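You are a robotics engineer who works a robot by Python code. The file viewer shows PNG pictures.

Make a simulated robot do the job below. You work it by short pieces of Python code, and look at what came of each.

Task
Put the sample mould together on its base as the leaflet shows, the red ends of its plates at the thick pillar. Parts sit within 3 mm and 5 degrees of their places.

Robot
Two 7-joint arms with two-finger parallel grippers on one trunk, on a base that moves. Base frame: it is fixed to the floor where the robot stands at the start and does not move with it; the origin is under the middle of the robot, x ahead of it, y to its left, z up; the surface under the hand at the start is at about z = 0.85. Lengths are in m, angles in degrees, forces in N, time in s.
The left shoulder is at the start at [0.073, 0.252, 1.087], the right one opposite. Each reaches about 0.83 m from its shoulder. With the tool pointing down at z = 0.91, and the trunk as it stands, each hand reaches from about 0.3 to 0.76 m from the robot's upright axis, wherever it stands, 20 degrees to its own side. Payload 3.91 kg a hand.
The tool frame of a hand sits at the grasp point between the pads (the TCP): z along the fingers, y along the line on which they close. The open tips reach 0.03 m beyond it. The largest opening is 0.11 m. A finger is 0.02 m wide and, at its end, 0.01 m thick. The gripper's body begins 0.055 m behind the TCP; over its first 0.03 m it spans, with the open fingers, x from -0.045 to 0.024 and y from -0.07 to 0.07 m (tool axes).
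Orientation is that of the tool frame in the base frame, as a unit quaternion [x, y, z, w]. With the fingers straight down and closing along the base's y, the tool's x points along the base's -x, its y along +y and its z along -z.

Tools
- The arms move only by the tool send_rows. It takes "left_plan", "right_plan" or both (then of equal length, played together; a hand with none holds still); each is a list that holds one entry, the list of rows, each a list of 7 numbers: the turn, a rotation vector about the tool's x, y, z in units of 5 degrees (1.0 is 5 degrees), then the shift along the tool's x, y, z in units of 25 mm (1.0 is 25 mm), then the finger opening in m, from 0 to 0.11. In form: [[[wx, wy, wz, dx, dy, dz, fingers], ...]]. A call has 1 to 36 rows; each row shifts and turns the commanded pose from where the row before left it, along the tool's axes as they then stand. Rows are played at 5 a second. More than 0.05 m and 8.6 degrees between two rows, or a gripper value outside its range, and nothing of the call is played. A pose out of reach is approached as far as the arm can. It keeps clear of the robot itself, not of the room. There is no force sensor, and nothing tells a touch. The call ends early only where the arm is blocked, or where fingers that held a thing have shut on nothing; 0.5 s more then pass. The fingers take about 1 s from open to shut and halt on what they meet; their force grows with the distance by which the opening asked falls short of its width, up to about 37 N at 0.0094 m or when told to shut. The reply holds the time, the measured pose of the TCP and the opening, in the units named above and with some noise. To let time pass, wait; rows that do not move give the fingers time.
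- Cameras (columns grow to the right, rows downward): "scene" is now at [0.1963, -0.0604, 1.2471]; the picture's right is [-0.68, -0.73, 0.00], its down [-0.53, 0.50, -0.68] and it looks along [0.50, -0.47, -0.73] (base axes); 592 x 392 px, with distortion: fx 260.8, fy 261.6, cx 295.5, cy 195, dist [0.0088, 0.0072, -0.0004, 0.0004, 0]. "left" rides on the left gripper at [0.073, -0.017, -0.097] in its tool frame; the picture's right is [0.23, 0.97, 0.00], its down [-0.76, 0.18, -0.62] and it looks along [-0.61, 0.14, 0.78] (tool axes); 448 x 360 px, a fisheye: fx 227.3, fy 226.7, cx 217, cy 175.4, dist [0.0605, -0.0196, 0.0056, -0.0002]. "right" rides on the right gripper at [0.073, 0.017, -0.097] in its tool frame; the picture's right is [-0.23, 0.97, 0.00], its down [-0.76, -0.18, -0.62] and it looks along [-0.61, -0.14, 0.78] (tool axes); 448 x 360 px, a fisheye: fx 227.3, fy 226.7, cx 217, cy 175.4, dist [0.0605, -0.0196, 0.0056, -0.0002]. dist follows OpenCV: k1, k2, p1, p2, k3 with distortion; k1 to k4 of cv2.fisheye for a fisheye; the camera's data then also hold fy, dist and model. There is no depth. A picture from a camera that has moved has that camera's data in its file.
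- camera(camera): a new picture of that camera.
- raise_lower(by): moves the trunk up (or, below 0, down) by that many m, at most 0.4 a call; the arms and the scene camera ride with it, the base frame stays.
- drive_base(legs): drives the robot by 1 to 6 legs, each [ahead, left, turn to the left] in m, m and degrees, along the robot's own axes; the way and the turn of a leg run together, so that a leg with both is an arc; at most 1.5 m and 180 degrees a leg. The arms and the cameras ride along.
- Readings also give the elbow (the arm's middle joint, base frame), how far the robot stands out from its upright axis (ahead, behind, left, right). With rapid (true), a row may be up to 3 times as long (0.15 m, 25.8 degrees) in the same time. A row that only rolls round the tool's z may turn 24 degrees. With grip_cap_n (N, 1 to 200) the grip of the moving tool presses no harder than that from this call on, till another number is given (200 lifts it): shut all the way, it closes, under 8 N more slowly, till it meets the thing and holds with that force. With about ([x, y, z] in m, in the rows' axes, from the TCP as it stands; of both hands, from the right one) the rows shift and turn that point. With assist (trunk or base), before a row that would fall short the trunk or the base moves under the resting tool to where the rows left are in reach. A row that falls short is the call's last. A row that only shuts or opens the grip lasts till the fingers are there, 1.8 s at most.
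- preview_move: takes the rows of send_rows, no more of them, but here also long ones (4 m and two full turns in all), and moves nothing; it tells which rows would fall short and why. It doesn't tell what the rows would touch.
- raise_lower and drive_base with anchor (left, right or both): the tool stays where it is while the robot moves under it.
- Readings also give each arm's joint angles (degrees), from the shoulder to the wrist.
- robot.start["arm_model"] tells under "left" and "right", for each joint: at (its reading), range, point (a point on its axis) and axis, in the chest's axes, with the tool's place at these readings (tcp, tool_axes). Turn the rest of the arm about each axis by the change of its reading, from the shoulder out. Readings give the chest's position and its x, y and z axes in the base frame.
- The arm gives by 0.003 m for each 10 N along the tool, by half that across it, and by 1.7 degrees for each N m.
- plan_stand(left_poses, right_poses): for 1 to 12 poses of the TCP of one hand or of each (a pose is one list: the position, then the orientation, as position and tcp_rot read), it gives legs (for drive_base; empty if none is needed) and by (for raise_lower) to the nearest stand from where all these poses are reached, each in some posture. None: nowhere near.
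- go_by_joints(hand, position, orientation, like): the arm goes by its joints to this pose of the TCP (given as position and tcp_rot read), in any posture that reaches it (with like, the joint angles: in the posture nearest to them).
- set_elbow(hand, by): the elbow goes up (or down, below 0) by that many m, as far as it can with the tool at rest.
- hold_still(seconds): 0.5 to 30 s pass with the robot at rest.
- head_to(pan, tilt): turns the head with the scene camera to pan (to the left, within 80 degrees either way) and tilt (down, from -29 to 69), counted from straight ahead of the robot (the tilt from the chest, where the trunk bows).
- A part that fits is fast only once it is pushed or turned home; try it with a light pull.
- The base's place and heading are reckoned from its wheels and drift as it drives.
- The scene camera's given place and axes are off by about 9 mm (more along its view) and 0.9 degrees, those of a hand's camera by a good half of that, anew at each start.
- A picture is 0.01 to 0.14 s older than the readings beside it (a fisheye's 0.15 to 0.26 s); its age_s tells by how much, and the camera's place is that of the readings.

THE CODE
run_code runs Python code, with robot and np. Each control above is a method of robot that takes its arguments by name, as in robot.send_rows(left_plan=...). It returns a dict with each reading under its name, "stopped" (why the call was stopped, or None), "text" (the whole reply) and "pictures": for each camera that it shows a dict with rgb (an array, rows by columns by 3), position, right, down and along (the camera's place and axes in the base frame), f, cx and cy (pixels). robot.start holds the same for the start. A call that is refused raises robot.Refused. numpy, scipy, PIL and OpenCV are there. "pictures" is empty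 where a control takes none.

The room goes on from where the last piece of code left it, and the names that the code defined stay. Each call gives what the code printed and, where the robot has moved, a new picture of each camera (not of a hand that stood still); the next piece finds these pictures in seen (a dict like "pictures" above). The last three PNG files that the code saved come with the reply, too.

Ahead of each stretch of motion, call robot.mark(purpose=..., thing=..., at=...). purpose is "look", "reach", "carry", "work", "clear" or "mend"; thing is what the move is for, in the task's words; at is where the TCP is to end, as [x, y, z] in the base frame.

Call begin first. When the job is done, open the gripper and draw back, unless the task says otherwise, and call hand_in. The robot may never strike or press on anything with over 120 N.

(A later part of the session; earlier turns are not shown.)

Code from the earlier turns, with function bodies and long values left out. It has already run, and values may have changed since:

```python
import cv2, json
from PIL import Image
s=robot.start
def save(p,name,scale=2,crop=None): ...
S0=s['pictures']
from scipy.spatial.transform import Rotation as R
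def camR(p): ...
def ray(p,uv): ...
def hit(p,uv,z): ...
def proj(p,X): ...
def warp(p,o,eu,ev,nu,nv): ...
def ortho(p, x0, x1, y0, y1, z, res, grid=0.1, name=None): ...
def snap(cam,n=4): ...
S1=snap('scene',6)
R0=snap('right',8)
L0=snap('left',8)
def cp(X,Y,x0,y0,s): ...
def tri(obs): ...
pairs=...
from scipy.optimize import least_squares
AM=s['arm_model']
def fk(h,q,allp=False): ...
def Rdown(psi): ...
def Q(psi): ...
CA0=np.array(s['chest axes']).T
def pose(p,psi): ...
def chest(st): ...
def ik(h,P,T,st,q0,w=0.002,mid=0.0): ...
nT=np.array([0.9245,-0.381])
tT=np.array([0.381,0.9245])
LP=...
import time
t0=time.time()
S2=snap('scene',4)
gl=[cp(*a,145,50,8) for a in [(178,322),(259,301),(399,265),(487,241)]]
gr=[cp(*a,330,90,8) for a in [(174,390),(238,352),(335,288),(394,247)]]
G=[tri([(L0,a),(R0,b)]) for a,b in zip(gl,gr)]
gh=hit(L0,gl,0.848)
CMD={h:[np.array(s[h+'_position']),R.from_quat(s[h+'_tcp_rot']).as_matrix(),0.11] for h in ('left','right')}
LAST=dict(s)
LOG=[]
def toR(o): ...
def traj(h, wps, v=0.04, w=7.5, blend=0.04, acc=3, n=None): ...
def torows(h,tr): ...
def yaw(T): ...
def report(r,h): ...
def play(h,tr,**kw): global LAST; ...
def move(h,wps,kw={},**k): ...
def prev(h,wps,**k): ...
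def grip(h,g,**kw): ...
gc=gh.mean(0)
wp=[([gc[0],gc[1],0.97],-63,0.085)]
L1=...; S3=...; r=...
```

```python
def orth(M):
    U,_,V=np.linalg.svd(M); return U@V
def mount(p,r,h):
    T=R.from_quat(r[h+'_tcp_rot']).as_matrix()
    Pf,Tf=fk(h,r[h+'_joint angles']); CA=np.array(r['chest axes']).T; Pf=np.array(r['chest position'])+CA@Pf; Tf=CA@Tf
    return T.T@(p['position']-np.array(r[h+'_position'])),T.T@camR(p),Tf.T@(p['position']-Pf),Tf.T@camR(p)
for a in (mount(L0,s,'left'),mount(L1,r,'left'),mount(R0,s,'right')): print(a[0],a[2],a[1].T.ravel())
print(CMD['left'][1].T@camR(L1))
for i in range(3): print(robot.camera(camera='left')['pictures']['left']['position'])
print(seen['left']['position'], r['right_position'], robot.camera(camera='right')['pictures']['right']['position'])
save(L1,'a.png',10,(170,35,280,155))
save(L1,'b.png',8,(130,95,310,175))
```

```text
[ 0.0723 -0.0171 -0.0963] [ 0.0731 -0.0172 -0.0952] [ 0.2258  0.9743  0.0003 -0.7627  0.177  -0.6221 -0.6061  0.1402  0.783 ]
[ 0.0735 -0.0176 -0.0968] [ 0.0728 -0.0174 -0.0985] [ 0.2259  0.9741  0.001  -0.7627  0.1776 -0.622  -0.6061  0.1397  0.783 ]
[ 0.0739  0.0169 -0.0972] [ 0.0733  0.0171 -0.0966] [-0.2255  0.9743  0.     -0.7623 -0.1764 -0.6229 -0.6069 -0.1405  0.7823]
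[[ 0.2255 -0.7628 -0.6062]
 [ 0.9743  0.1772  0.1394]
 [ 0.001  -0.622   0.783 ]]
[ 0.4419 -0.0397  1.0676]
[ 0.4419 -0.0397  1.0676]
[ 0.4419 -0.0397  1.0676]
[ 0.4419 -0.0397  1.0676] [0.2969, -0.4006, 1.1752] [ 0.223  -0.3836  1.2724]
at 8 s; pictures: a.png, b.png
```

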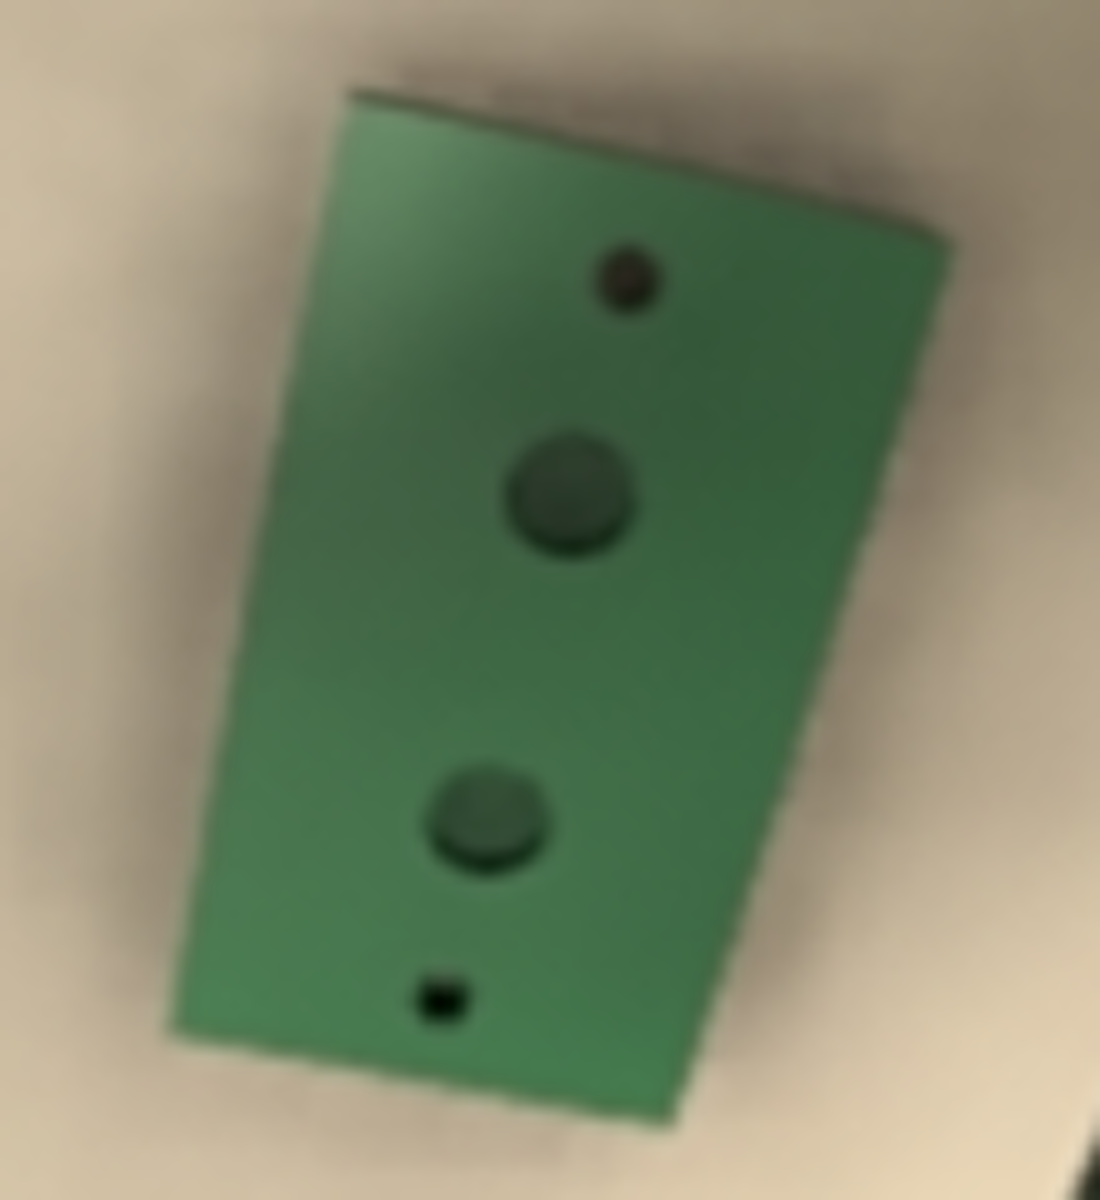

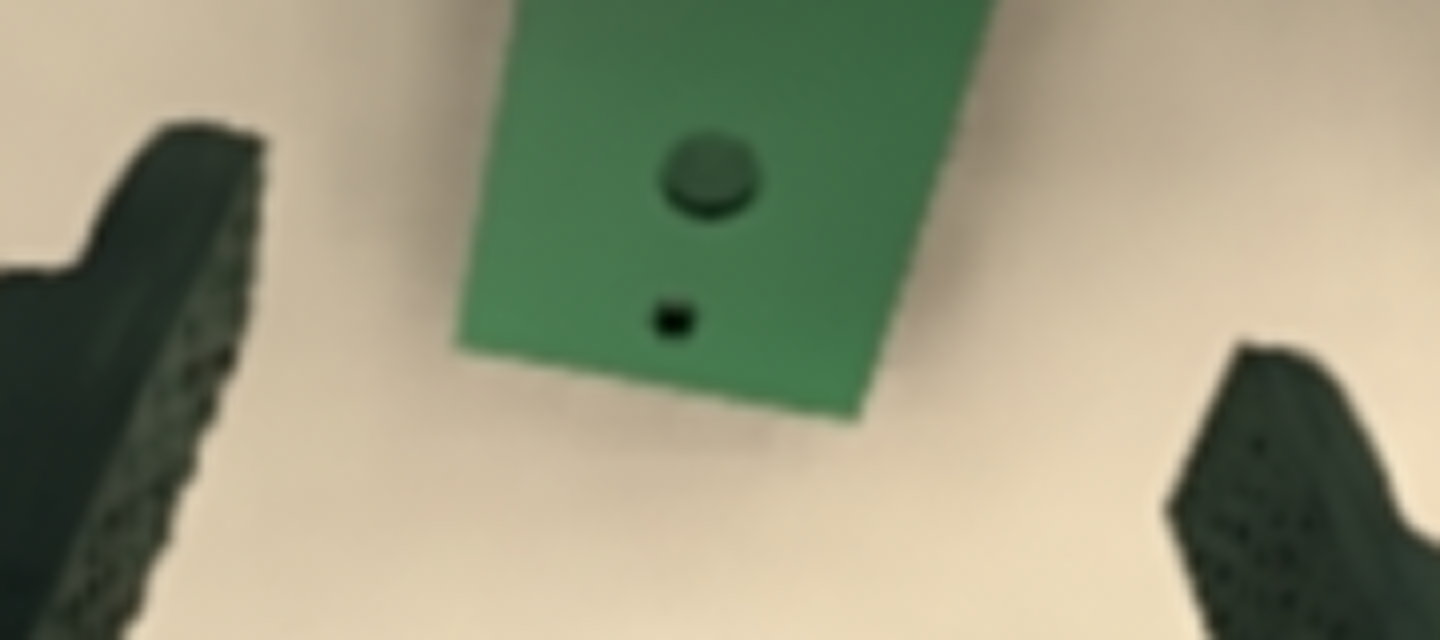

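```python
MNT={'left':(np.array([0.073,-0.0172,-0.0969]),orth(np.array([[0.2256,0.9743,0],[-0.7625,0.1767,-0.6224],[-0.6065,0.1403,0.7827]]).T)),
     'right':(np.array([0.073,0.0172,-0.0969]),orth(np.array([[-0.2256,0.9743,0],[-0.7625,-0.1767,-0.6224],[-0.6065,-0.1403,0.7827]]).T))}
PAR={}; PRI={}; PICS={}; OBS={}
def par(name,val,sig):
    PAR[name]=np.atleast_1d(np.array(val,float)); PRI[name]=(PAR[name].copy(),np.ones_like(PAR[name])*np.array(sig,float))
class Rec(dict):
    def __getitem__(self,k): self.used.add(k); return dict.__getitem__(self,k)
for c in ('left','right'): par('c_'+c,np.zeros(6),[0.006]*3+[0.003,0.003,0.004])
par('c_scene',np.zeros(6),[0.01]*3+[0.005,0.005,0.008])
def rod(v): return cv2.Rodrigues(np.asarray(v,float))[0]
def reg(name,p,cam,g=None,st=0.0003,sr=0.0007):
    p=dict(p); p['cam']=cam; p['name']=name; p['R0']=orth(camR(p)); p['g']=g if g is not None or cam=='scene' else LAST[cam+'_grip_width']
    PICS[name]=p; par('p_'+name,np.zeros(6),[sr]*3+[st]*3); return p
def cam(name,A=None):
    A=PAR if A is None else A; p=PICS[name]; e=A['p_'+name]; c=A['c_'+p['cam']]
    Rn=rod(e[:3])@p['R0']; pn=p['position']+e[3:]
    Rc=Rn@rod(c[:3]); q=dict(p); q['position']=pn+Rn@c[3:]; q['right'],q['down'],q['along']=Rc.T
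    if p['cam']!='scene':
        m,M=MNT[p['cam']]; q['T']=Rn@M.T; q['P']=pn-q['T']@m
    return q
def addobs(key,name,fn,uv,sig=0.4,nrm=None):
    A=Rec(PAR); A.used=set(); fn(A,cam(name,A))
    OBS[(name,key)]=dict(name=name,fn=fn,uv=np.array(uv,float).reshape(-1,2),sig=sig,nrm=nrm,used=sorted(A.used))
def resid(o,A):
    q=cam(o['name'],A)
    if o.get('raw'): return np.atleast_1d(o['fn'](A,q))/o['sig']
    d=proj(q,o['fn'](A,q))-o['uv']
    return (d.ravel() if o['nrm'] is None else (d*o['nrm']).sum(1))/o['sig']
def solve(it=4,verbose=False):
    global COV,IDX
    IDX={};n=0
    for k in PAR: IDX[k]=np.arange(n,n+len(PAR[k])); n+=len(PAR[k])
    for _ in range(it):
        H=np.zeros((n,n)); g=np.zeros(n)
        for k in PAR:
            i=IDX[k]; H[i,i]+=1/PRI[k][1]**2; g[i]+=(PAR[k]-PRI[k][0])/PRI[k][1]**2
        for o in OBS.values():
            r0=resid(o,PAR); cur=np.concatenate([PAR[k] for k in o['used']])
            if 'J' not in o or np.abs(cur-o['at']).max()>3e-4:
                J=[]
                for k in o['used']:
                    for j in range(len(PAR[k])):
                        PAR[k][j]+=1e-6; J.append((resid(o,PAR)-r0)/1e-6); PAR[k][j]-=1e-6
                o['J']=np.array(J).T; o['at']=cur
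            J=o['J']; ii=np.concatenate([IDX[k] for k in o['used']])
            w=1/np.maximum(1,np.abs(r0)/o.get('hub',2.0))
            H[np.ix_(ii,ii)]+=J.T@(J*w[:,None]); g[ii]+=J.T@(r0*w)
        COV=np.linalg.inv(H); dx=-COV@g
        for k in PAR: PAR[k]=PAR[k]+dx[IDX[k]]
    if verbose:
        for k,o in OBS.items():
            if verbose is True or k[0] in verbose:
                e=resid(o,PAR)*o['sig']; print(k,e.round(2) if o['nrm'] is None else 'n%d mean %.2f rms %.2f'%(len(e),e.mean(),np.sqrt((e**2).mean())))
def show(*ks):
    for k in ks: print(k,PAR[k],'+-',np.sqrt(np.diag(COV)[IDX[k]]))
def Rz(a): c,s_=np.cos(a),np.sin(a); return np.array([[c,-s_,0],[s_,c,0],[0,0,1]])
def place(A,q,key,X):
    v=A[key]; X=np.asarray(X,float).reshape(-1,3)
    Rr=Rz(v[3]) if len(v)>3 else np.eye(3)
    if len(v)==6: Rr=Rr@rod([v[4],v[5],0])
    Y=X@Rr.T+v[:3]
    if key.startswith('h_'): # held: frame = tool with x,z flipped (x forward, z up)
        Y=(Y*[-1,1,-1])@q['T'].T+q['P']
    return Y
par('tip',[0.01,0.01,0.03,0.0],[0.001,0.001,0.0005,0.0005])
def tipfn(sel):
    def f(A,q):
        a,b,z,dy=A['tip']; y=q['g']/2+dy
        return np.array([[a,-y,z],[-b,-y,z],[a,y,z],[-b,y,z]])[sel]@q['T'].T+q['P']
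    return f
reg('L0',L0,'left',0.1099); reg('L1',L1,'left',0.0851); reg('R0',R0,'right',0.1099); reg('S0',S0['scene'],'scene',sr=0.0015); reg('S1',S1,'scene',sr=0.0015); reg('S3',S3,'scene',sr=0.0015)
addobs('tip','L0',tipfn([0,1,2,3]),[cp(852,187,60,90,10),cp(836,437,60,90,10),cp(248,163,275,125,10),cp(152,365,275,125,10)])
addobs('tip','L1',tipfn([0,1,2,3]),[cp(*a,130,95,8) for a in [(268,139),(247,342),(1241,341),(1164,512)]])
par('green',[gc[0],gc[1],0.85,np.radians(-63.4)],1)
par('gdim',[0.05,0.029,0.04,0.018,0.0033,0.006,0.009],[0.01]*4+[0.002]*2+[0.003]) # half len, half wid, guide x, pin x, r guide, r cbore, thick
def gpts(key,sel):
    def f(A,q):
        l,w,a,b=A['gdim'][:4]
        return place(A,q,key,np.array([[a,0,0],[b,0,0],[-b,0,0],[-a,0,0],[l,-w,0],[l,w,0],[-l,w,0],[-l,-w,0]])[sel])
    return f
addobs('g','L0',gpts('green',[0,1,2,3,5,6]),gl+[cp(180,438,145,50,8),cp(560,338,145,50,8)],0.3)
addobs('g','R0',gpts('green',[0,3,5,6]),[gr[0],gr[3],cp(175,475,330,90,8),cp(447,298,330,90,8)],0.3)
addobs('g','L1',gpts('green',[0,1,2,3,4,5]),[cp(*a,170,35,10) for a in [(442,1000),(488,820),(571,495),(628,280),(168,1033),(674,1129)]],0.25)
solve(6,True); show('c_left','c_right','green','gdim','tip')
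save(S1,'a.png',10,(340,230,440,350)); save(S3,'b.png',10,(285,195,365,260)); save(S0['scene'],'c.png',10,(145,165,225,290))
```

```text
('L0', 'tip') [-0.05  0.43  0.12  0.24  0.51 -0.01 -0.07  0.65]
('L1', 'tip') [-0.04 -0.21  0.01 -0.86 -0.22 -0.18 -0.16 -0.02]
('L0', 'g') [ 0.01  0.37  0.18  0.01  0.08 -0.28 -0.02 -0.1  -0.24  0.05 -0.09  0.09]
('R0', 'g') [ 0.07 -0.06  0.13 -0.14 -0.03  0.02 -0.16  0.21]
('L1', 'g') [ 0.14 -0.05  0.04  0.03  0.02  0.02 -0.09 -0.04 -0.03 -0.07 -0.1   0.05]
c_left [-0.0096 -0.0048  0.0025 -0.003   0.0051 -0.0082] +- [0.0028 0.0029 0.0018 0.0005 0.0009 0.0012]
c_right [-0.0022  0.0007  0.0037  0.0009  0.0013 -0.0002] +- [0.0044 0.0045 0.0044 0.0026 0.0023 0.0031]
green [ 0.4938 -0.0995  0.8596 -1.0988] +- [0.0007 0.0008 0.0024 0.0033]
gdim [0.0502 0.0287 0.0397 0.0179 0.0033 0.006  0.009 ] +- [0.0004 0.0003 0.0004 0.0002 0.002  0.002  0.003 ]
tip [ 0.0096  0.0095  0.0302 -0.0003] +- [0.0006 0.0007 0.0005 0.0004]
at 8 s; pictures: a.png, b.png, c.png
```

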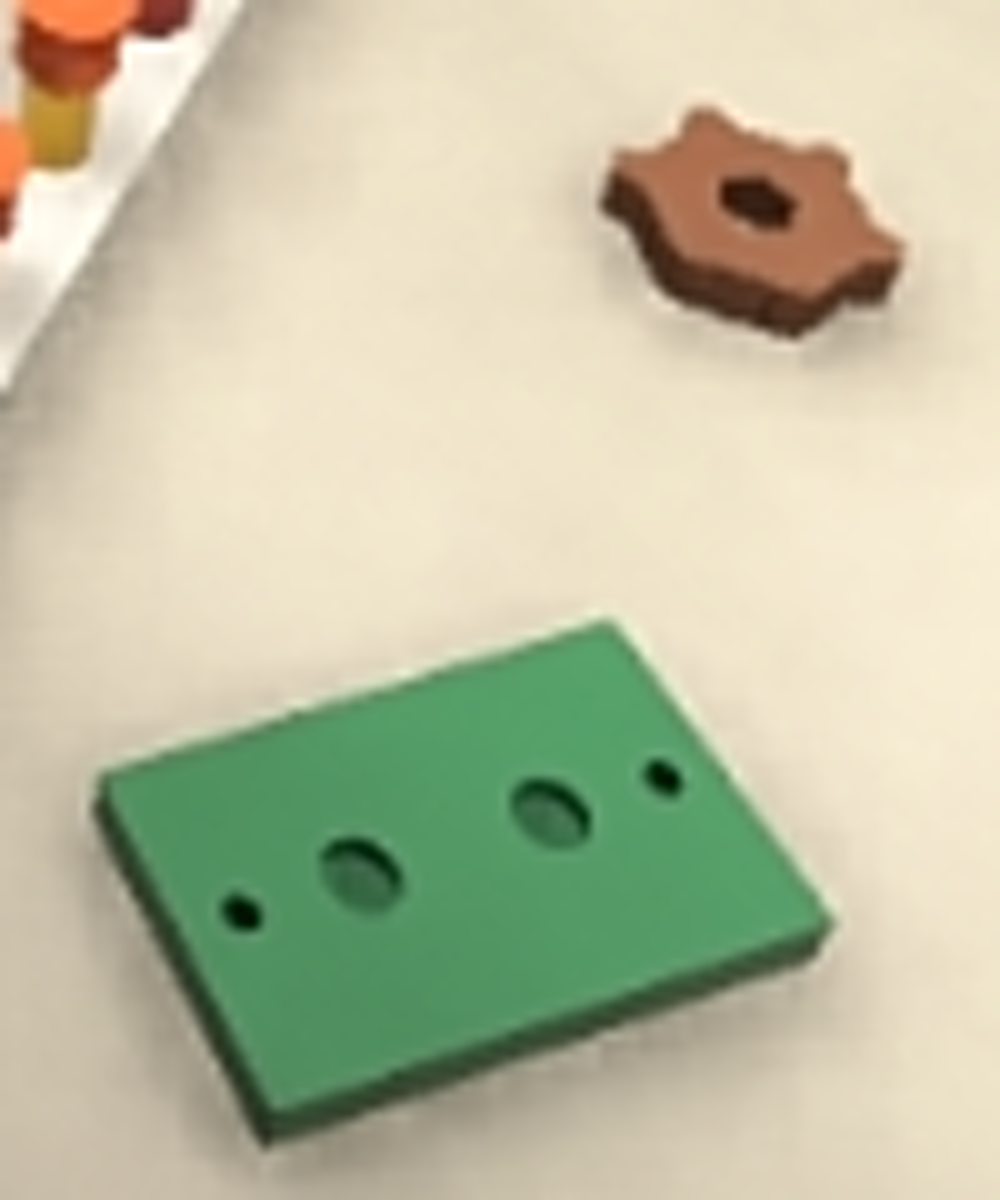

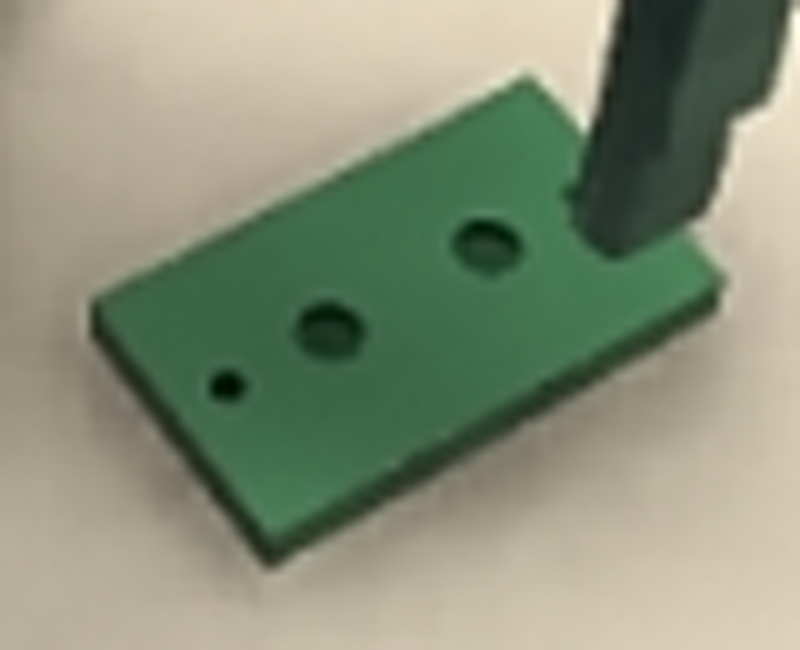

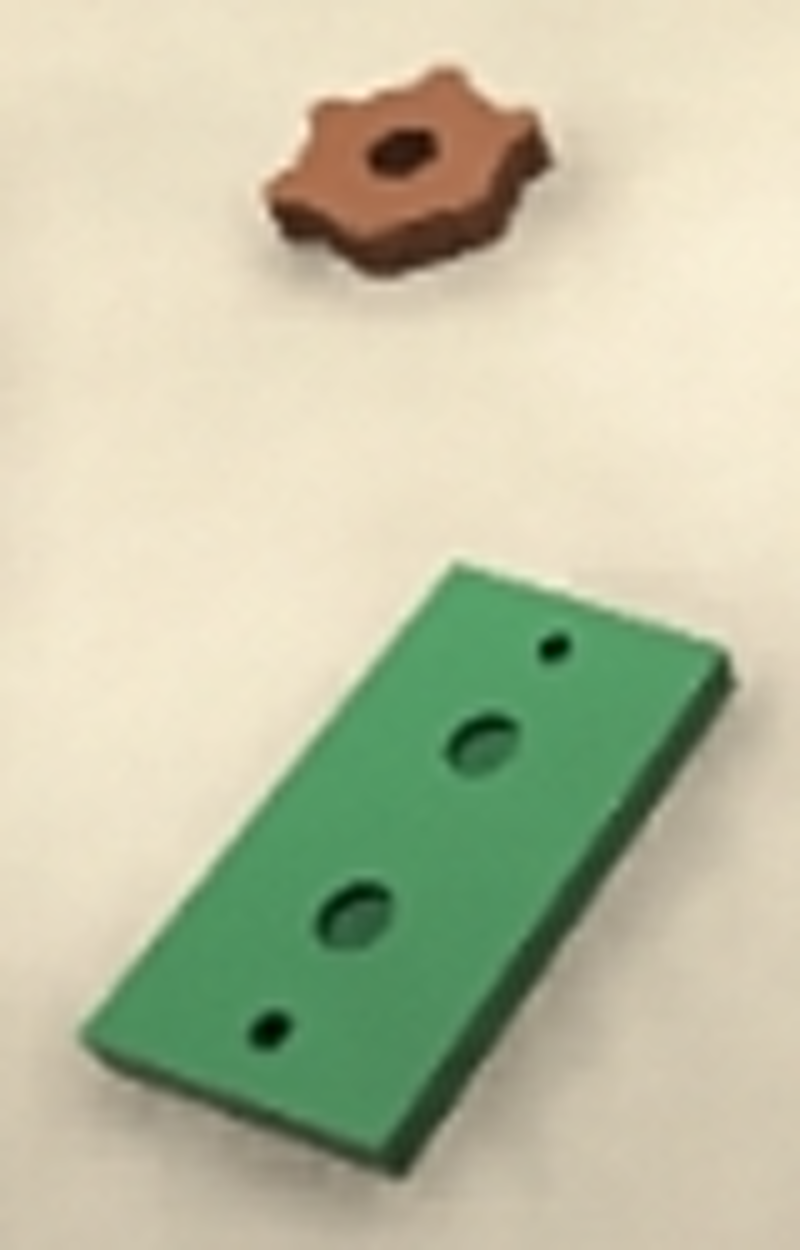

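```python
def gbot(key,sel):
    def f(A,q): return gpts(key,sel)(A,q)-[0,0,A['gdim'][6]]
    return f
addobs('g','S1',gpts('green',[0,1,2,3,4,5,6,7]),[cp(*a,340,230,10) for a in [(662,778),(551,815),(361,876),(242,913),(835,920),(607,620),(99,778),(275,1117)]],0.3)
addobs('gb','S1',gbot('green',[4,7]),[cp(*a,340,230,10) for a in [(817,955),(268,1149)]],0.3)
addobs('g','S3',gpts('green',[1,2,3,4,5,6]),[cp(*a,285,195,10) for a in [(487,247),(330,331),(227,386),(728,278),(528,74),(91,303)]],0.3)
addobs('gb','S3',gbot('green',[4,7]),[cp(*a,285,195,10) for a in [(717,309),(271,571)]],0.3)
addobs('g','S0',gpts('green',[0,1,2,3,4,5,6]),[cp(*a,145,165,10) for a in [(554,647),(483,745),(355,915),(270,1031),(728,651),(455,562),(78,1037)]],0.3)
addobs('gb','S0',gbot('green',[4,7]),[cp(*a,145,165,10) for a in [(737,684),(402,1180)]],0.3)
def sheet(items,name,cols=3,size=440):
    ims=[]
    for p,x0,y0,sc in items:
        n=size//sc; im=np.zeros((n,n,3),np.uint8); c=np.asarray(p['rgb'])[y0:y0+n,x0:x0+n]; im[:c.shape[0],:c.shape[1]]=c
        ims.append(cv2.resize(im,None,fx=sc,fy=sc,interpolation=cv2.INTER_CUBIC))
    while len(ims)%cols: ims.append(np.zeros_like(ims[0]))
    Image.fromarray(np.vstack([np.hstack(ims[i:i+cols]) for i in range(0,len(ims),cols)])).save(name)
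    def conv(X,Y):
        p,x0,y0,sc=items[int(Y//size)*cols+int(X//size)]; return cp(X%size,Y%size,x0,y0,sc)
    return conv
cv1=sheet([(R0,115,135,10),(R0,280,100,10),(L0,30,40,10),(S1,305,140,10),(S1,460,145,10),(S2,170,120,10)],'a.png',3,500)
cv2_=sheet([(S3,455,175,5),(S2,115,200,5),(S2,180,175,5),(L1,0,140,5),(L1,310,0,5),(L1,345,90,5)],'b.png',3,500)
```

```text
at 8 s; pictures: a.png, b.png
```

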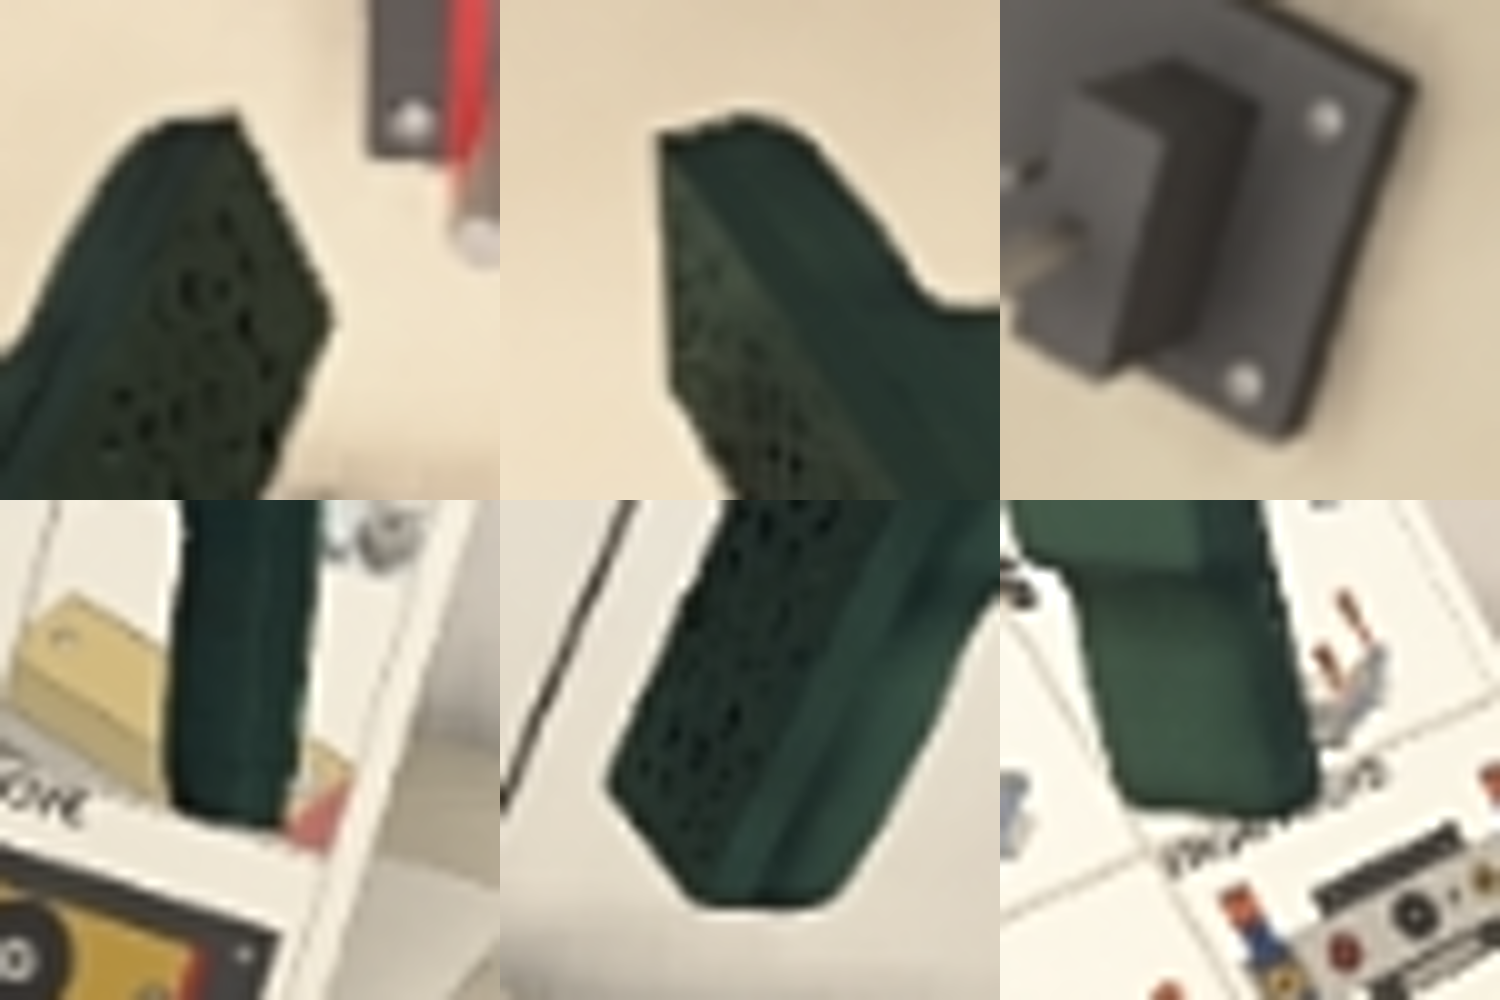

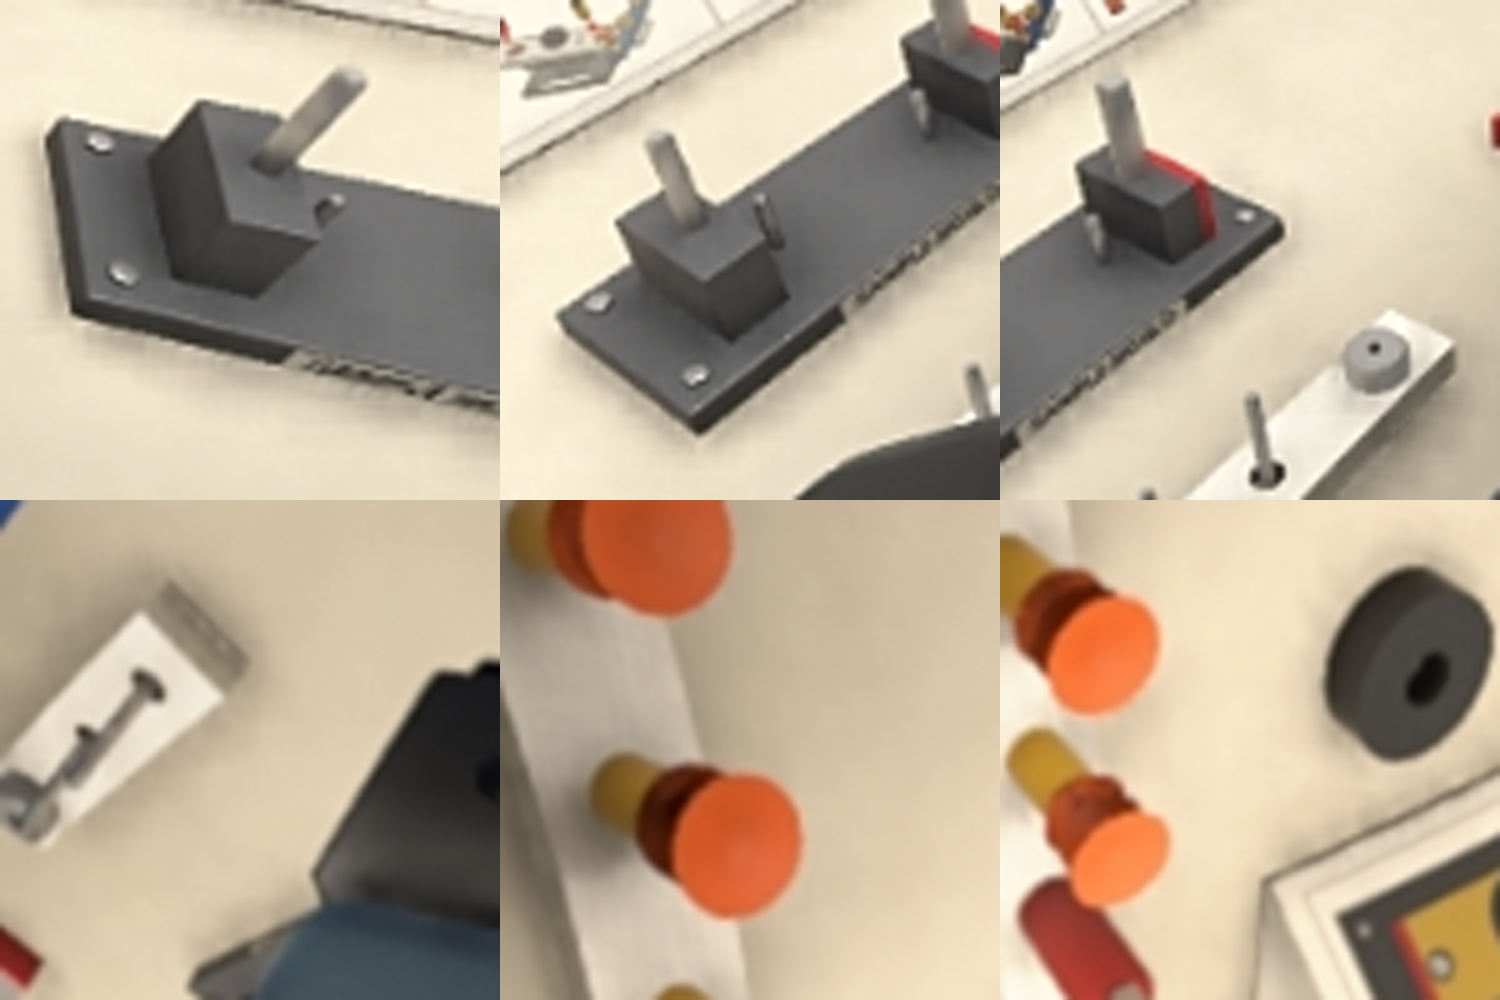

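```python
reg('S2',S2,'scene',sr=0.0015)
addobs('tip','R0',tipfn([0,1,2,3]),[cv1(234,107),cv1(336,320),cv1(655,131),cv1(670,388)])
def ptobs(key,lst,sig=0.35):
    if key not in PAR: par(key,tri([(cam(n),uv) for n,uv in lst])[0],1)
    for n,uv in lst: addobs(key,n,(lambda A,q,key=key:A[key]),[uv],sig)
r0=lambda k:cp(*pairs[k][0],140,45,9); s0=lambda k:cp(*pairs[k][1],285,115,9)
ptobs('scrFL',[('R0',r0('scrFL')),('S0',s0('scrFL')),('L0',cv1(1325,119)),('S3',cv2_(123,273)),('S2',cv2_(696,375))])
ptobs('scrBL',[('R0',r0('scrBL')),('S0',s0('scrBL')),('L0',cv1(1243,383)),('S3',cv2_(100,143)),('S2',cv2_(598,301))])
ptobs('scrFR',[('R0',r0('scrFR')),('S0',s0('scrFR')),('S2',cv2_(1246,215))])
ptobs('bush0',[('R0',r0('bush')),('S0',s0('bush')),('S2',cv2_(1374,348))])
ptobs('rackFL',[('R0',r0('rack FL')),('S0',s0('rack FL')),('L1',cv2_(141,611))])
ptobs('rackBL',[('R0',r0('rack BL')),('S0',s0('rack BL')),('L1',cv2_(224,697))])
ptobs('blkFO',[('R0',r0('blkL front outer')),('S0',s0('blkL front outer')),('L0',cv1(1163,133)),('S3',cv2_(230,223)),('S2',cv2_(703,281))])
ptobs('ring0',[('R0',cp(582,777,330,90,8)),('S1',cp(1050,610,170,140,8)),('L0',cp(766,1075,145,50,8)),('L1',cv2_(1427,680))])
ptobs('cup2',[('R0',cp(634,497,330,90,8)),('L0',cp(723,626,145,50,8)),('L1',cv2_(738,845))])
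ptobs('cup3',[('R0',cp(547,631,330,90,8)),('L0',cp(595,772,145,50,8)),('L1',cv2_(1104,656))])
ptobs('knob',[('S1',cp(757,203,340,230,10)),('S0',cp(403,153,145,165,10)),('L0',cp(832,545,60,90,10))])
def tipfrom(nm,sel):
    return lambda A,q: tipfn(sel)(A,cam(nm,A))
addobs('ltip','S1',tipfrom('L0',[0,1]),[cv1(697,908),cv1(603,785)],0.5)
PRI['tip'][1][2]=0.002
solve(6,True); show('c_left','c_right','c_scene','green','gdim','tip','scrFL','scrBL','scrFR','bush0','ring0','cup2','cup3','rackFL','rackBL')
for k in PICS: print(k,PAR['p_'+k]*1000)
```

```text
('L0', 'tip') [ 0.06  0.45  0.21  0.41  0.44 -0.16 -0.18  0.62]
('L1', 'tip') [-0.04 -0.22 -0.01 -0.73 -0.17 -0.29 -0.15 -0.  ]
('L0', 'g') [-0.05  0.38  0.17 -0.01  0.08 -0.32  0.02 -0.17 -0.33  0.13  0.05  0.03]
('R0', 'g') [-0.02  0.06  0.06  0.12 -0.11  0.13 -0.14  0.46]
('L1', 'g') [ 0.18 -0.1   0.05 -0.06 -0.05 -0.   -0.2  -0.09 -0.    0.02 -0.06  0.03]
('S1', 'g') [ 0.07  0.1  -0.06  0.05  0.03  0.11 -0.04  0.32 -0.11  0.14  0.34 -0.21 -0.05 -0.3   0.13 -0.2 ]
('S1', 'gb') [-0.11  0.1  -0.25 -0.  ]
('S3', 'g') [ 0.1  -0.03  0.03  0.15  0.23  0.14 -0.13 -0.03  0.08 -0.    0.04 -0.26]
('S3', 'gb') [-0.04  0.2  -0.09 -0.19]
('S0', 'g') [ 0.03  0.24 -0.02  0.12  0.1   0.31  0.11  0.2  -0.3  -0.31 -0.17  0.02 -0.03 -0.15]
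('S0', 'gb') [ 0.01 -0.28  0.06 -0.11]
('R0', 'tip') [-0.14  0.14  0.04 -0.07  0.14  0.23 -0.09 -0.32]
('R0', 'scrFL') [0.07 0.09]
('S0', 'scrFL') [0.18 0.08]
('L0', 'scrFL') [-0.2   0.06]
('S3', 'scrFL') [-0.12  0.18]
('S2', 'scrFL') [-0.12 -0.04]
('R0', 'scrBL') [-0.01  0.24]
('S0', 'scrBL') [ 0.18 -0.13]
('L0', 'scrBL') [-0.12 -0.21]
('S3', 'scrBL') [-0.15 -0.09]
('S2', 'scrBL') [0.05 0.26]
('R0', 'scrFR') [-0.07 -0.11]
('S0', 'scrFR') [0.01 0.01]
('S2', 'scrFR') [-0.17 -0.03]
('R0', 'bush0') [-0.09 -0.19]
('S0', 'bush0') [-0.1   0.12]
('S2', 'bush0') [-0.2  -0.19]
('R0', 'rackFL') [0.04 0.12]
('S0', 'rackFL') [ 0.13 -0.14]
('L1', 'rackFL') [ 0.01 -0.18]
('R0', 'rackBL') [ 0.05 -0.26]
('S0', 'rackBL') [ 0.01 -0.43]
('L1', 'rackBL') [ 0.1  -0.17]
('R0', 'blkFO') [0.21 0.06]
('S0', 'blkFO') [-0.1   0.18]
('L0', 'blkFO') [-0.14  0.21]
('S3', 'blkFO') [ 0.05 -0.1 ]
('S2', 'blkFO') [0.33 0.05]
('R0', 'ring0') [-0.1  -0.22]
('S1', 'ring0') [0.17 0.17]
('L0', 'ring0') [0.23 0.17]
('L1', 'ring0') [0.07 0.1 ]
('R0', 'cup2') [ 0.11 -0.41]
('L0', 'cup2') [0.04 0.07]
('L1', 'cup2') [0.02 0.13]
('R0', 'cup3') [ 0.08 -0.35]
('L0', 'cup3') [0.09 0.23]
('L1', 'cup3') [-0.06  0.09]
('S1', 'knob') [-0.    0.05]
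('S0', 'knob') [-0.04 -0.02]
('L0', 'knob') [-0.03  0.02]
('S1', 'ltip') [ 0.11  0.15 -0.04 -0.26]
c_left [-0.0091 -0.0036  0.0037 -0.0032  0.0038 -0.0073] +- [0.0019 0.002  0.0012 0.0004 0.001  0.0013]
c_right [-0.0028 -0.0069 -0.0015  0.0014  0.0012 -0.0051] +- [0.0022 0.0019 0.0014 0.0004 0.001  0.0013]
c_scene [-0.0021  0.0079  0.0018  0.0092 -0.0009  0.0019] +- [0.0023 0.0021 0.0014 0.0009 0.0014 0.0012]
green [ 0.4938 -0.0994  0.856  -1.0977] +- [0.0005 0.0005 0.0017 0.0022]
gdim [0.0507 0.029  0.04   0.018  0.0033 0.006  0.0105] +- [0.0002 0.0001 0.0002 0.0001 0.002  0.002  0.0004]
tip [0.0096 0.0096 0.0328 0.    ] +- [0.0005 0.0005 0.0015 0.0003]
scrFL [ 0.4547 -0.3681  0.8591] +- [0.0008 0.0008 0.0019]
scrBL [ 0.5137 -0.3935  0.8591] +- [0.001 0.001 0.002]
scrFR [ 0.378  -0.5491  0.859 ] +- [0.0011 0.0016 0.0025]
bush0 [ 0.2867 -0.463   0.8728] +- [0.0007 0.001  0.0021]
ring0 [0.712  0.0743 0.8623] +- [0.0022 0.0011 0.0025]
cup2 [0.542  0.0094 0.9051] +- [0.0013 0.0008 0.0025]
cup3 [ 0.5899 -0.0107  0.9043] +- [0.0015 0.0007 0.0023]
rackFL [ 0.3244 -0.3269  0.8621] +- [0.0006 0.0007 0.0017]
rackBL [ 0.3573 -0.3412  0.8619] +- [0.0006 0.0007 0.0017]
L0 [-0.1804 -0.4857  0.1575  0.1242  0.0102  0.1754]
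L1 [ 0.4167  0.0876 -0.254  -0.1658  0.0699 -0.1662]
R0 [-0.0455 -0.0491 -0.0495  0.0189  0.0435  0.0152]
S0 [-1.0541 -0.9442  0.7084  0.0526 -0.0387  0.0792]
S1 [ 0.0133  1.5699 -1.4431 -0.106  -0.0443 -0.039 ]
S3 [ 0.1519 -0.3081 -0.0908  0.0557 -0.0404 -0.0327]
S2 [ 0.1544  0.3132  0.6551  0.0203 -0.0003 -0.032 ]
at 8 s; pictures: none, as the robot has not moved
```

```python
from scipy.ndimage import map_coordinates, gaussian_filter1d
def edge(key,name,curve,ss,rng=2.0,minc=12,sig=0.5,mask=None,pol=0,quiet=False):
    # curve(A,q,s)->Nx3 ; finds the sub-pixel edge along the normal and registers it
    q=cam(name); ss=np.asarray(ss,float)
    uv=proj(q,curve(PAR,q,ss)); t=proj(q,curve(PAR,q,ss+1e-4))-uv; t/=np.linalg.norm(t,axis=1,keepdims=True)+1e-12
    nr=np.c_[t[:,1],-t[:,0]]; d=np.arange(-rng-1.5,rng+1.51,0.125)
    pts=uv[:,None,:]+d[None,:,None]*nr[:,None,:]
    if 'spl' not in PICS[name]:
        from scipy.ndimage import spline_filter
        PICS[name]['spl']=[spline_filter(PICS[name]['rgb'][...,c].astype(float)) for c in range(3)]
    pr=np.stack([map_coordinates(PICS[name]['spl'][c],[pts[...,1],pts[...,0]],order=3,prefilter=False,mode='nearest') for c in range(3)],-1)
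    gv=gaussian_filter1d(pr,3,axis=1,order=1)*8; gm=np.linalg.norm(gv,axis=2)
    if pol: gm=gm*(np.sign(gv.sum(2))==pol)
    ins=np.abs(d)<=rng; j=np.argmax(gm*ins,axis=1); i=np.arange(len(ss))
    ok=(gm[i,j]>minc)&(np.abs(d[j])<rng-0.06)&(uv[:,0]>3)&(uv[:,1]>3)&(uv[:,0]<q['rgb'].shape[1]-4)&(uv[:,1]<q['rgb'].shape[0]-4)
    j=np.clip(j,1,len(d)-2); a,b,c=gm[i,j-1],gm[i,j],gm[i,j+1]; off=d[j]+0.125*np.clip(0.5*(a-c)/(a-2*b+c-1e-9),-1,1)
    if q['cam']!='scene': ok&=~handmask(q,uv)
    if mask is not None: ok&=~mask(q,uv)
    OBS.pop((name,key),None)
    if ok.sum()<3:
        if not quiet: print('no edge',name,key)
        return
    s2=ss[ok]; addobs(key,name,lambda A,q:curve(A,q,s2),(uv+off[:,None]*nr)[ok],sig,nr[ok])
def inhull(q,X,uv,m=2.5):
    hl=cv2.convexHull(proj(q,X).astype(np.float32))
    return np.array([cv2.pointPolygonTest(hl,(float(a),float(b)),True)>-m for a,b in uv])
def boxp(xs,ys,zs): return np.array([[x,y,z] for x in xs for y in ys for z in zs])
def handmask(q,uv):
    zt=PAR['tip'][2]; y=q['g']/2; m=np.zeros(len(uv),bool); W=lambda X:X@q['T'].T+q['P']
    for sg in (1,-1):
        m|=inhull(q,W(boxp([-.01,.01],[sg*y,sg*(y+.011)],[zt,0])),uv)
        m|=inhull(q,W(boxp([-.011,.011],[sg*y,sg*(y+.018)],[zt-.017,-.03,-.055])),uv)
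    d=ray(q,uv)@q['T']; o=q['T'].T@(q['position']-q['P'])
    return m|(d[:,0]/d[:,2]<-0.9)
def line(key,f): # f(A)->(a,b) in the part's frame
    def c(A,q,s_):
        a,b=np.array(f(A),float); return place(A,q,key,a+np.outer(s_,b-a))
    return c
def circ(key,f): # f(A)->(x,y,z,r)
    def c(A,q,s_):
        x,y,z,r_=f(A); return place(A,q,key,np.c_[x+r_*np.cos(s_),y+r_*np.sin(s_),z+0*s_])
    return c
def sil(key,f,sg): # f(A)->(x,y,z0,z1,r): silhouette of an upright cylinder
    def c(A,q,s_):
        x,y,z0,z1,r_=f(A); a,b=place(A,q,key,[[x,y,z0],[x,y,z1]]); ax=(b-a)/np.linalg.norm(b-a)
        v=q['position']-a; v=v-ax*(v@ax); D=np.linalg.norm(v); v/=D; w=np.cross(ax,v); cs=min(r_/D,0.99)
        return a+np.outer(s_,b-a)+r_*(cs*v+sg*np.sqrt(1-cs*cs)*w)
    return c
FULL=np.linspace(0,2*np.pi,20,endpoint=False)
def platecurves(key,dk):
    C={}
    for nm,(a,b) in {'far':((1,-1),(1,1)),'l':((1,1),(-1,1)),'near':((-1,1),(-1,-1)),'r':((-1,-1),(1,-1))}.items():
        C[nm]=(line(key,lambda A,a=a,b=b:[[a[0]*A[dk][0],a[1]*A[dk][1],0],[b[0]*A[dk][0],b[1]*A[dk][1],0]]),np.linspace(0.06,0.94,14))
    for nm,(sg,i) in {'g+':(1,2),'p+':(1,3),'p-':(-1,3),'g-':(-1,2)}.items():
        C[nm]=(circ(key,lambda A,sg=sg,i=i:(sg*A[dk][i],0,0,A[dk][i+2])),FULL)
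    return C
def fit(name,C,tag,only=None,skip=(),**k):
    for nm,(c,ss) in C.items():
        if (only is None or nm in only) and nm not in skip: edge(tag+nm,name,c,ss,**k)
def overlay(name,Cs,crop=None,sc=8,out='a.png',obs=True,pts=None):
    q=cam(name); uvs=[]
    for C in Cs:
        for c,ss in C.values():
            s_=np.linspace(0,2*np.pi,24) if ss.max()>2 else np.linspace(0,1,24)
            uvs.append(proj(q,c(PAR,q,s_)))
    if pts is not None: uvs.append(proj(q,pts))
    H,W=q['rgb'].shape[:2]
    if crop is None:
        a=np.vstack(uvs); crop=(max(0,int(a[:,0].min())-10),max(0,int(a[:,1].min())-10),min(W,int(a[:,0].max())+10),min(H,int(a[:,1].max())+10))
        sc=max(1,min(12,int(1300/max(crop[2]-crop[0],crop[3]-crop[1])))); print(name,'crop',crop,sc)
    im=cv2.resize(q['rgb'][crop[1]:crop[3],crop[0]:crop[2]],None,fx=sc,fy=sc,interpolation=cv2.INTER_CUBIC)
    tf=lambda uv:np.round((uv-np.array(crop[:2])+0.5)*sc-0.5).astype(int)
    for uv in uvs:
        for a in tf(uv): cv2.circle(im,(int(a[0]),int(a[1])),1,(0,255,255),-1)
    if obs:
        for k,o in OBS.items():
            if k[0]==name and not o.get('raw'):
                for a in tf(o['uv']): cv2.circle(im,(int(a[0]),int(a[1])),1,(255,0,255),-1)
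    Image.fromarray(im).save(out)
def tcp(h):
    p=robot.camera(camera=h)['pictures'][h]; m,M=MNT[h]; T=orth(camR(p))@M.T; return p['position']-T@m,T
def look(name,h,n=6):
    reg(name,snap(h,n),h,**({'sr':0.0015} if h=='scene' else {}))
    if h!='scene':
        q=cam(name); print(name,'tool by camera',q['P'],'minus cmd mm',((q['P']-CMD[h][0])*1000).round(2),'rot',np.degrees(R.from_matrix(q['T']@CMD[h][1].T).as_rotvec()).round(2))
r=move('left',[([0.4938,-0.0985,0.905],-62.9,0.076)],v=0.03)
look('L2','left')
GC=platecurves('green','gdim')
overlay('L2',[GC])
```

```text
left t 9.7 stop None pos [0.4945, -0.0997, 0.9038] err mm [ 0.7 -1.2 -1.2] rot err [ 0.06  0.1  -0.13] psi -63.0 grip 0.0759
   q [123.1, -4.6, -91.6, 73.5, 92.8, -89.1, 15.0] elbow [0.4022, 0.1927, 1.0955] base [-0.0039, -0.0017, 0.1] chest [0.0559, -0.0002, 1.0955]
L2 tool by camera [ 0.4954 -0.0987  0.904 ] minus cmd mm [ 1.56 -0.24 -1.01] rot [ 0.09  0.15 -0.16]
L2 crop (164, 39, 289, 192) 8
at 10 s; pictures: scene, left, a.png
```

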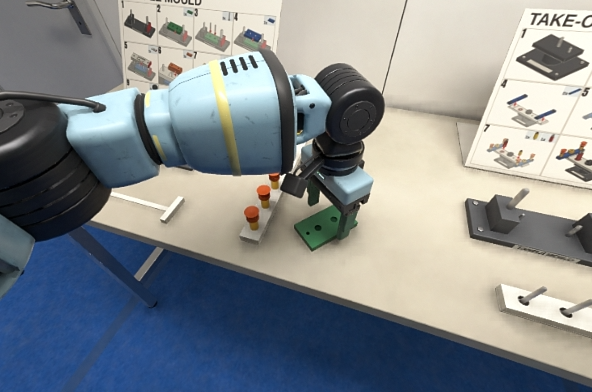

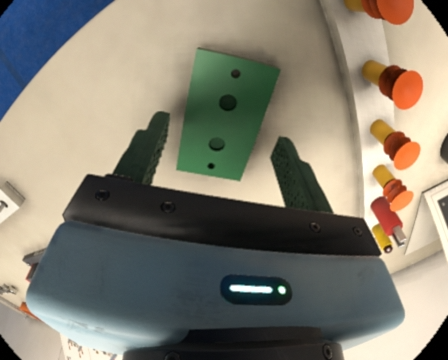

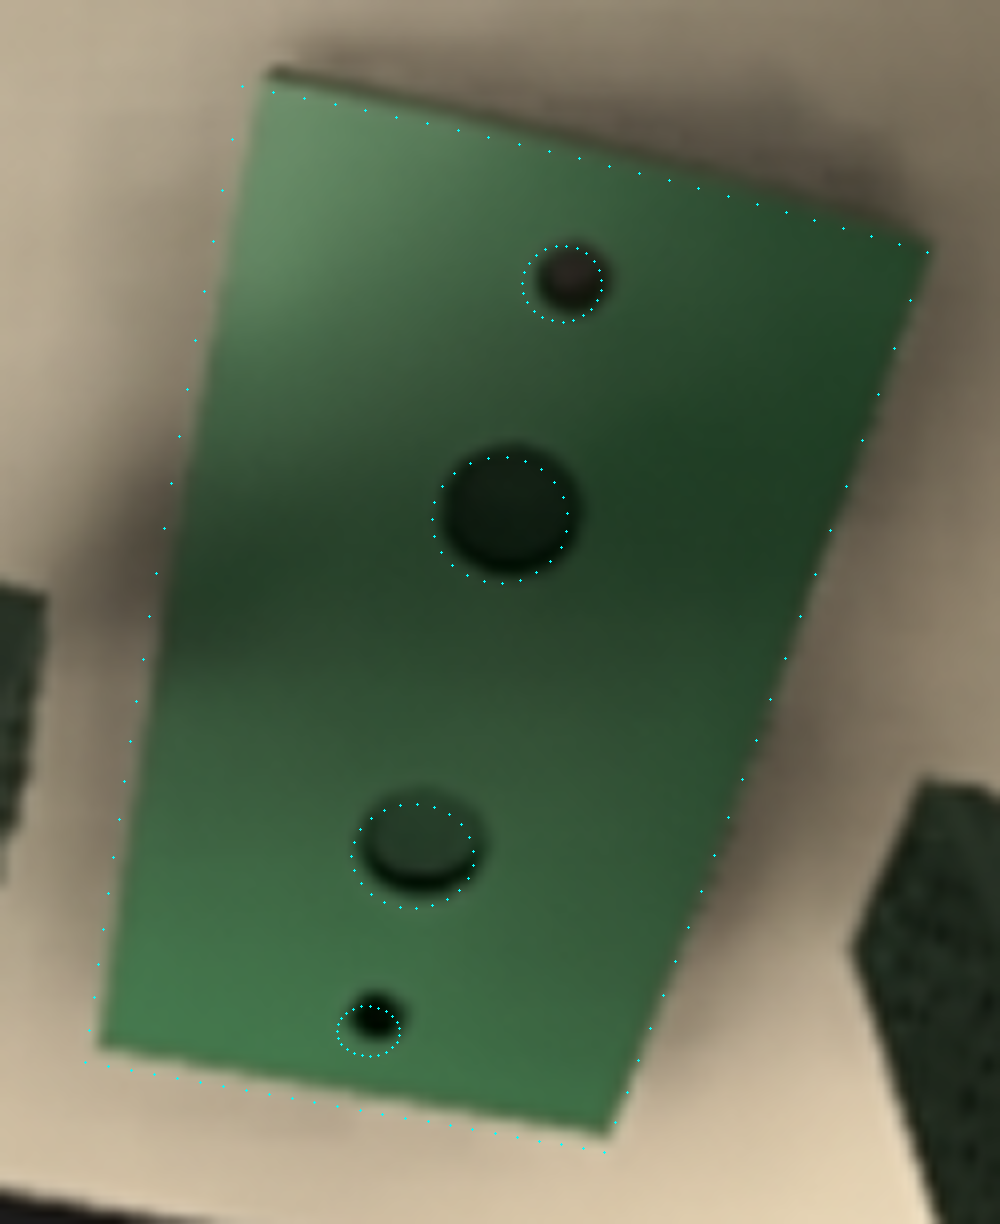

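```python
def addread(name,r,h,sig=0.0004):
    P0=np.array(r[h+'_position']); PICS[name]['read']=P0
    addobs('read',name,lambda A,q:q['P']-P0,[[0,0]],sig); OBS[(name,'read')]['raw']=True
    PRI['p_'+name][1][3:]=0.0006
def look(name,h,n=6):
    reg(name,snap(h,n),h,**({'sr':0.0015,'st':0.0006} if h=='scene' else {}))
    if h!='scene':
        q=cam(name); print(name,'tool by camera',q['P'],'minus cmd mm',((q['P']-CMD[h][0])*1000).round(2),'rot',np.degrees(R.from_matrix(q['T']@CMD[h][1].T).as_rotvec()).round(2))
        addread(name,LAST,h); PICS[name]['cmd']=CMD[h][0].copy(); PAR['p_'+name][3:]=0.7*(PICS[name]['read']-q['P'])
addread('L0',s,'left'); addread('R0',s,'right'); addread('L1',LOG[0][2],'left'); addread('L2',LOG[1][2],'left')
for rg in (3,1.5):
    fit('L2',GC,'g',skip=('near',),rng=rg,minc=6); fit('L1',GC,'g',skip=('near',),rng=1.5,minc=6)
    solve(3)
addobs('tip','L2',tipfn([0,2,3]),[cp(*a,164,39,8) for a in [(50,594),(921,772),(848,948)]])
solve(3,['L1','L2']); show('c_left','green','gdim','tip')
for k in ('L0','L1','L2'): print(k,PAR['p_'+k]*1000,(cam(k)['P']-PICS[k]['read'])*1000)
q=cam('L2'); print('plate in tool',q['T'].T@(PAR['green'][:3]-q['P']))
look('S4','scene'); save(PICS['S4'],'a.png',8,(110,0,290,95))
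```

```text
('L1', 'tip') [-0.07 -0.3  -0.01 -0.83 -0.13 -0.39 -0.1  -0.11]
('L1', 'g') [ 0.14 -0.04  0.04 -0.01 -0.02  0.17 -0.12  0.08 -0.04  0.05 -0.16  0.13]
('L1', 'rackFL') [-0.05 -0.15]
('L1', 'rackBL') [ 0.05 -0.15]
('L1', 'ring0') [-0.02  0.12]
('L1', 'cup2') [0.02 0.15]
('L1', 'cup3') [-0.08  0.07]
('L1', 'read') [-0.  0. -0.]
('L2', 'read') [0. 0. 0.]
('L2', 'gfar') n14 mean -0.01 rms 0.17
('L2', 'gl') n14 mean 0.04 rms 0.44
('L2', 'gr') n14 mean -0.14 rms 0.24
('L2', 'gg+') n20 mean -0.13 rms 0.22
('L2', 'gp+') n20 mean -0.08 rms 0.23
('L2', 'gp-') n20 mean -0.05 rms 0.10
('L2', 'gg-') n20 mean 0.25 rms 0.29
('L1', 'gfar') n14 mean 0.13 rms 0.23
('L1', 'gl') n14 mean 0.11 rms 0.18
('L1', 'gr') n14 mean 0.05 rms 0.16
('L1', 'gg+') n20 mean -0.37 rms 0.45
('L1', 'gp+') n20 mean 0.08 rms 0.18
('L1', 'gp-') n20 mean 0.08 rms 0.15
('L1', 'gg-') n20 mean 0.10 rms 0.17
('L2', 'tip') [-0.01  0.01 -0.    0.32 -0.21  0.22]
c_left [-0.0099 -0.0042  0.0038 -0.0032  0.0038 -0.0076] +- [0.0016 0.0018 0.0012 0.0003 0.001  0.0013]
green [ 0.4943 -0.0997  0.8545 -1.0999] +- [0.0004 0.0004 0.0017 0.0017]
gdim [0.0509 0.0291 0.0402 0.018  0.0029 0.0064 0.0104] +- [0.0001 0.0001 0.0001 0.0001 0.0001 0.0001 0.0004]
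tip [0.0096 0.0097 0.0329 0.0002] +- [0.0005 0.0005 0.0014 0.0003]
L0 [-0.0691 -0.4327  0.0822 -0.2221  0.0358  0.4413] [ 0.4439  0.1617 -0.1619]
L1 [ 0.591   0.222  -0.2818  0.1337  0.0846 -1.0662] [-0.5516  0.3715 -1.2549]
L2 [-0.3629 -0.1433  0.1511 -0.3434 -0.823   0.9894] [0.5356 0.1133 1.2041]
plate in tool [ 0.0001 -0.0006  0.0505]
at 10 s; pictures: a.png
```

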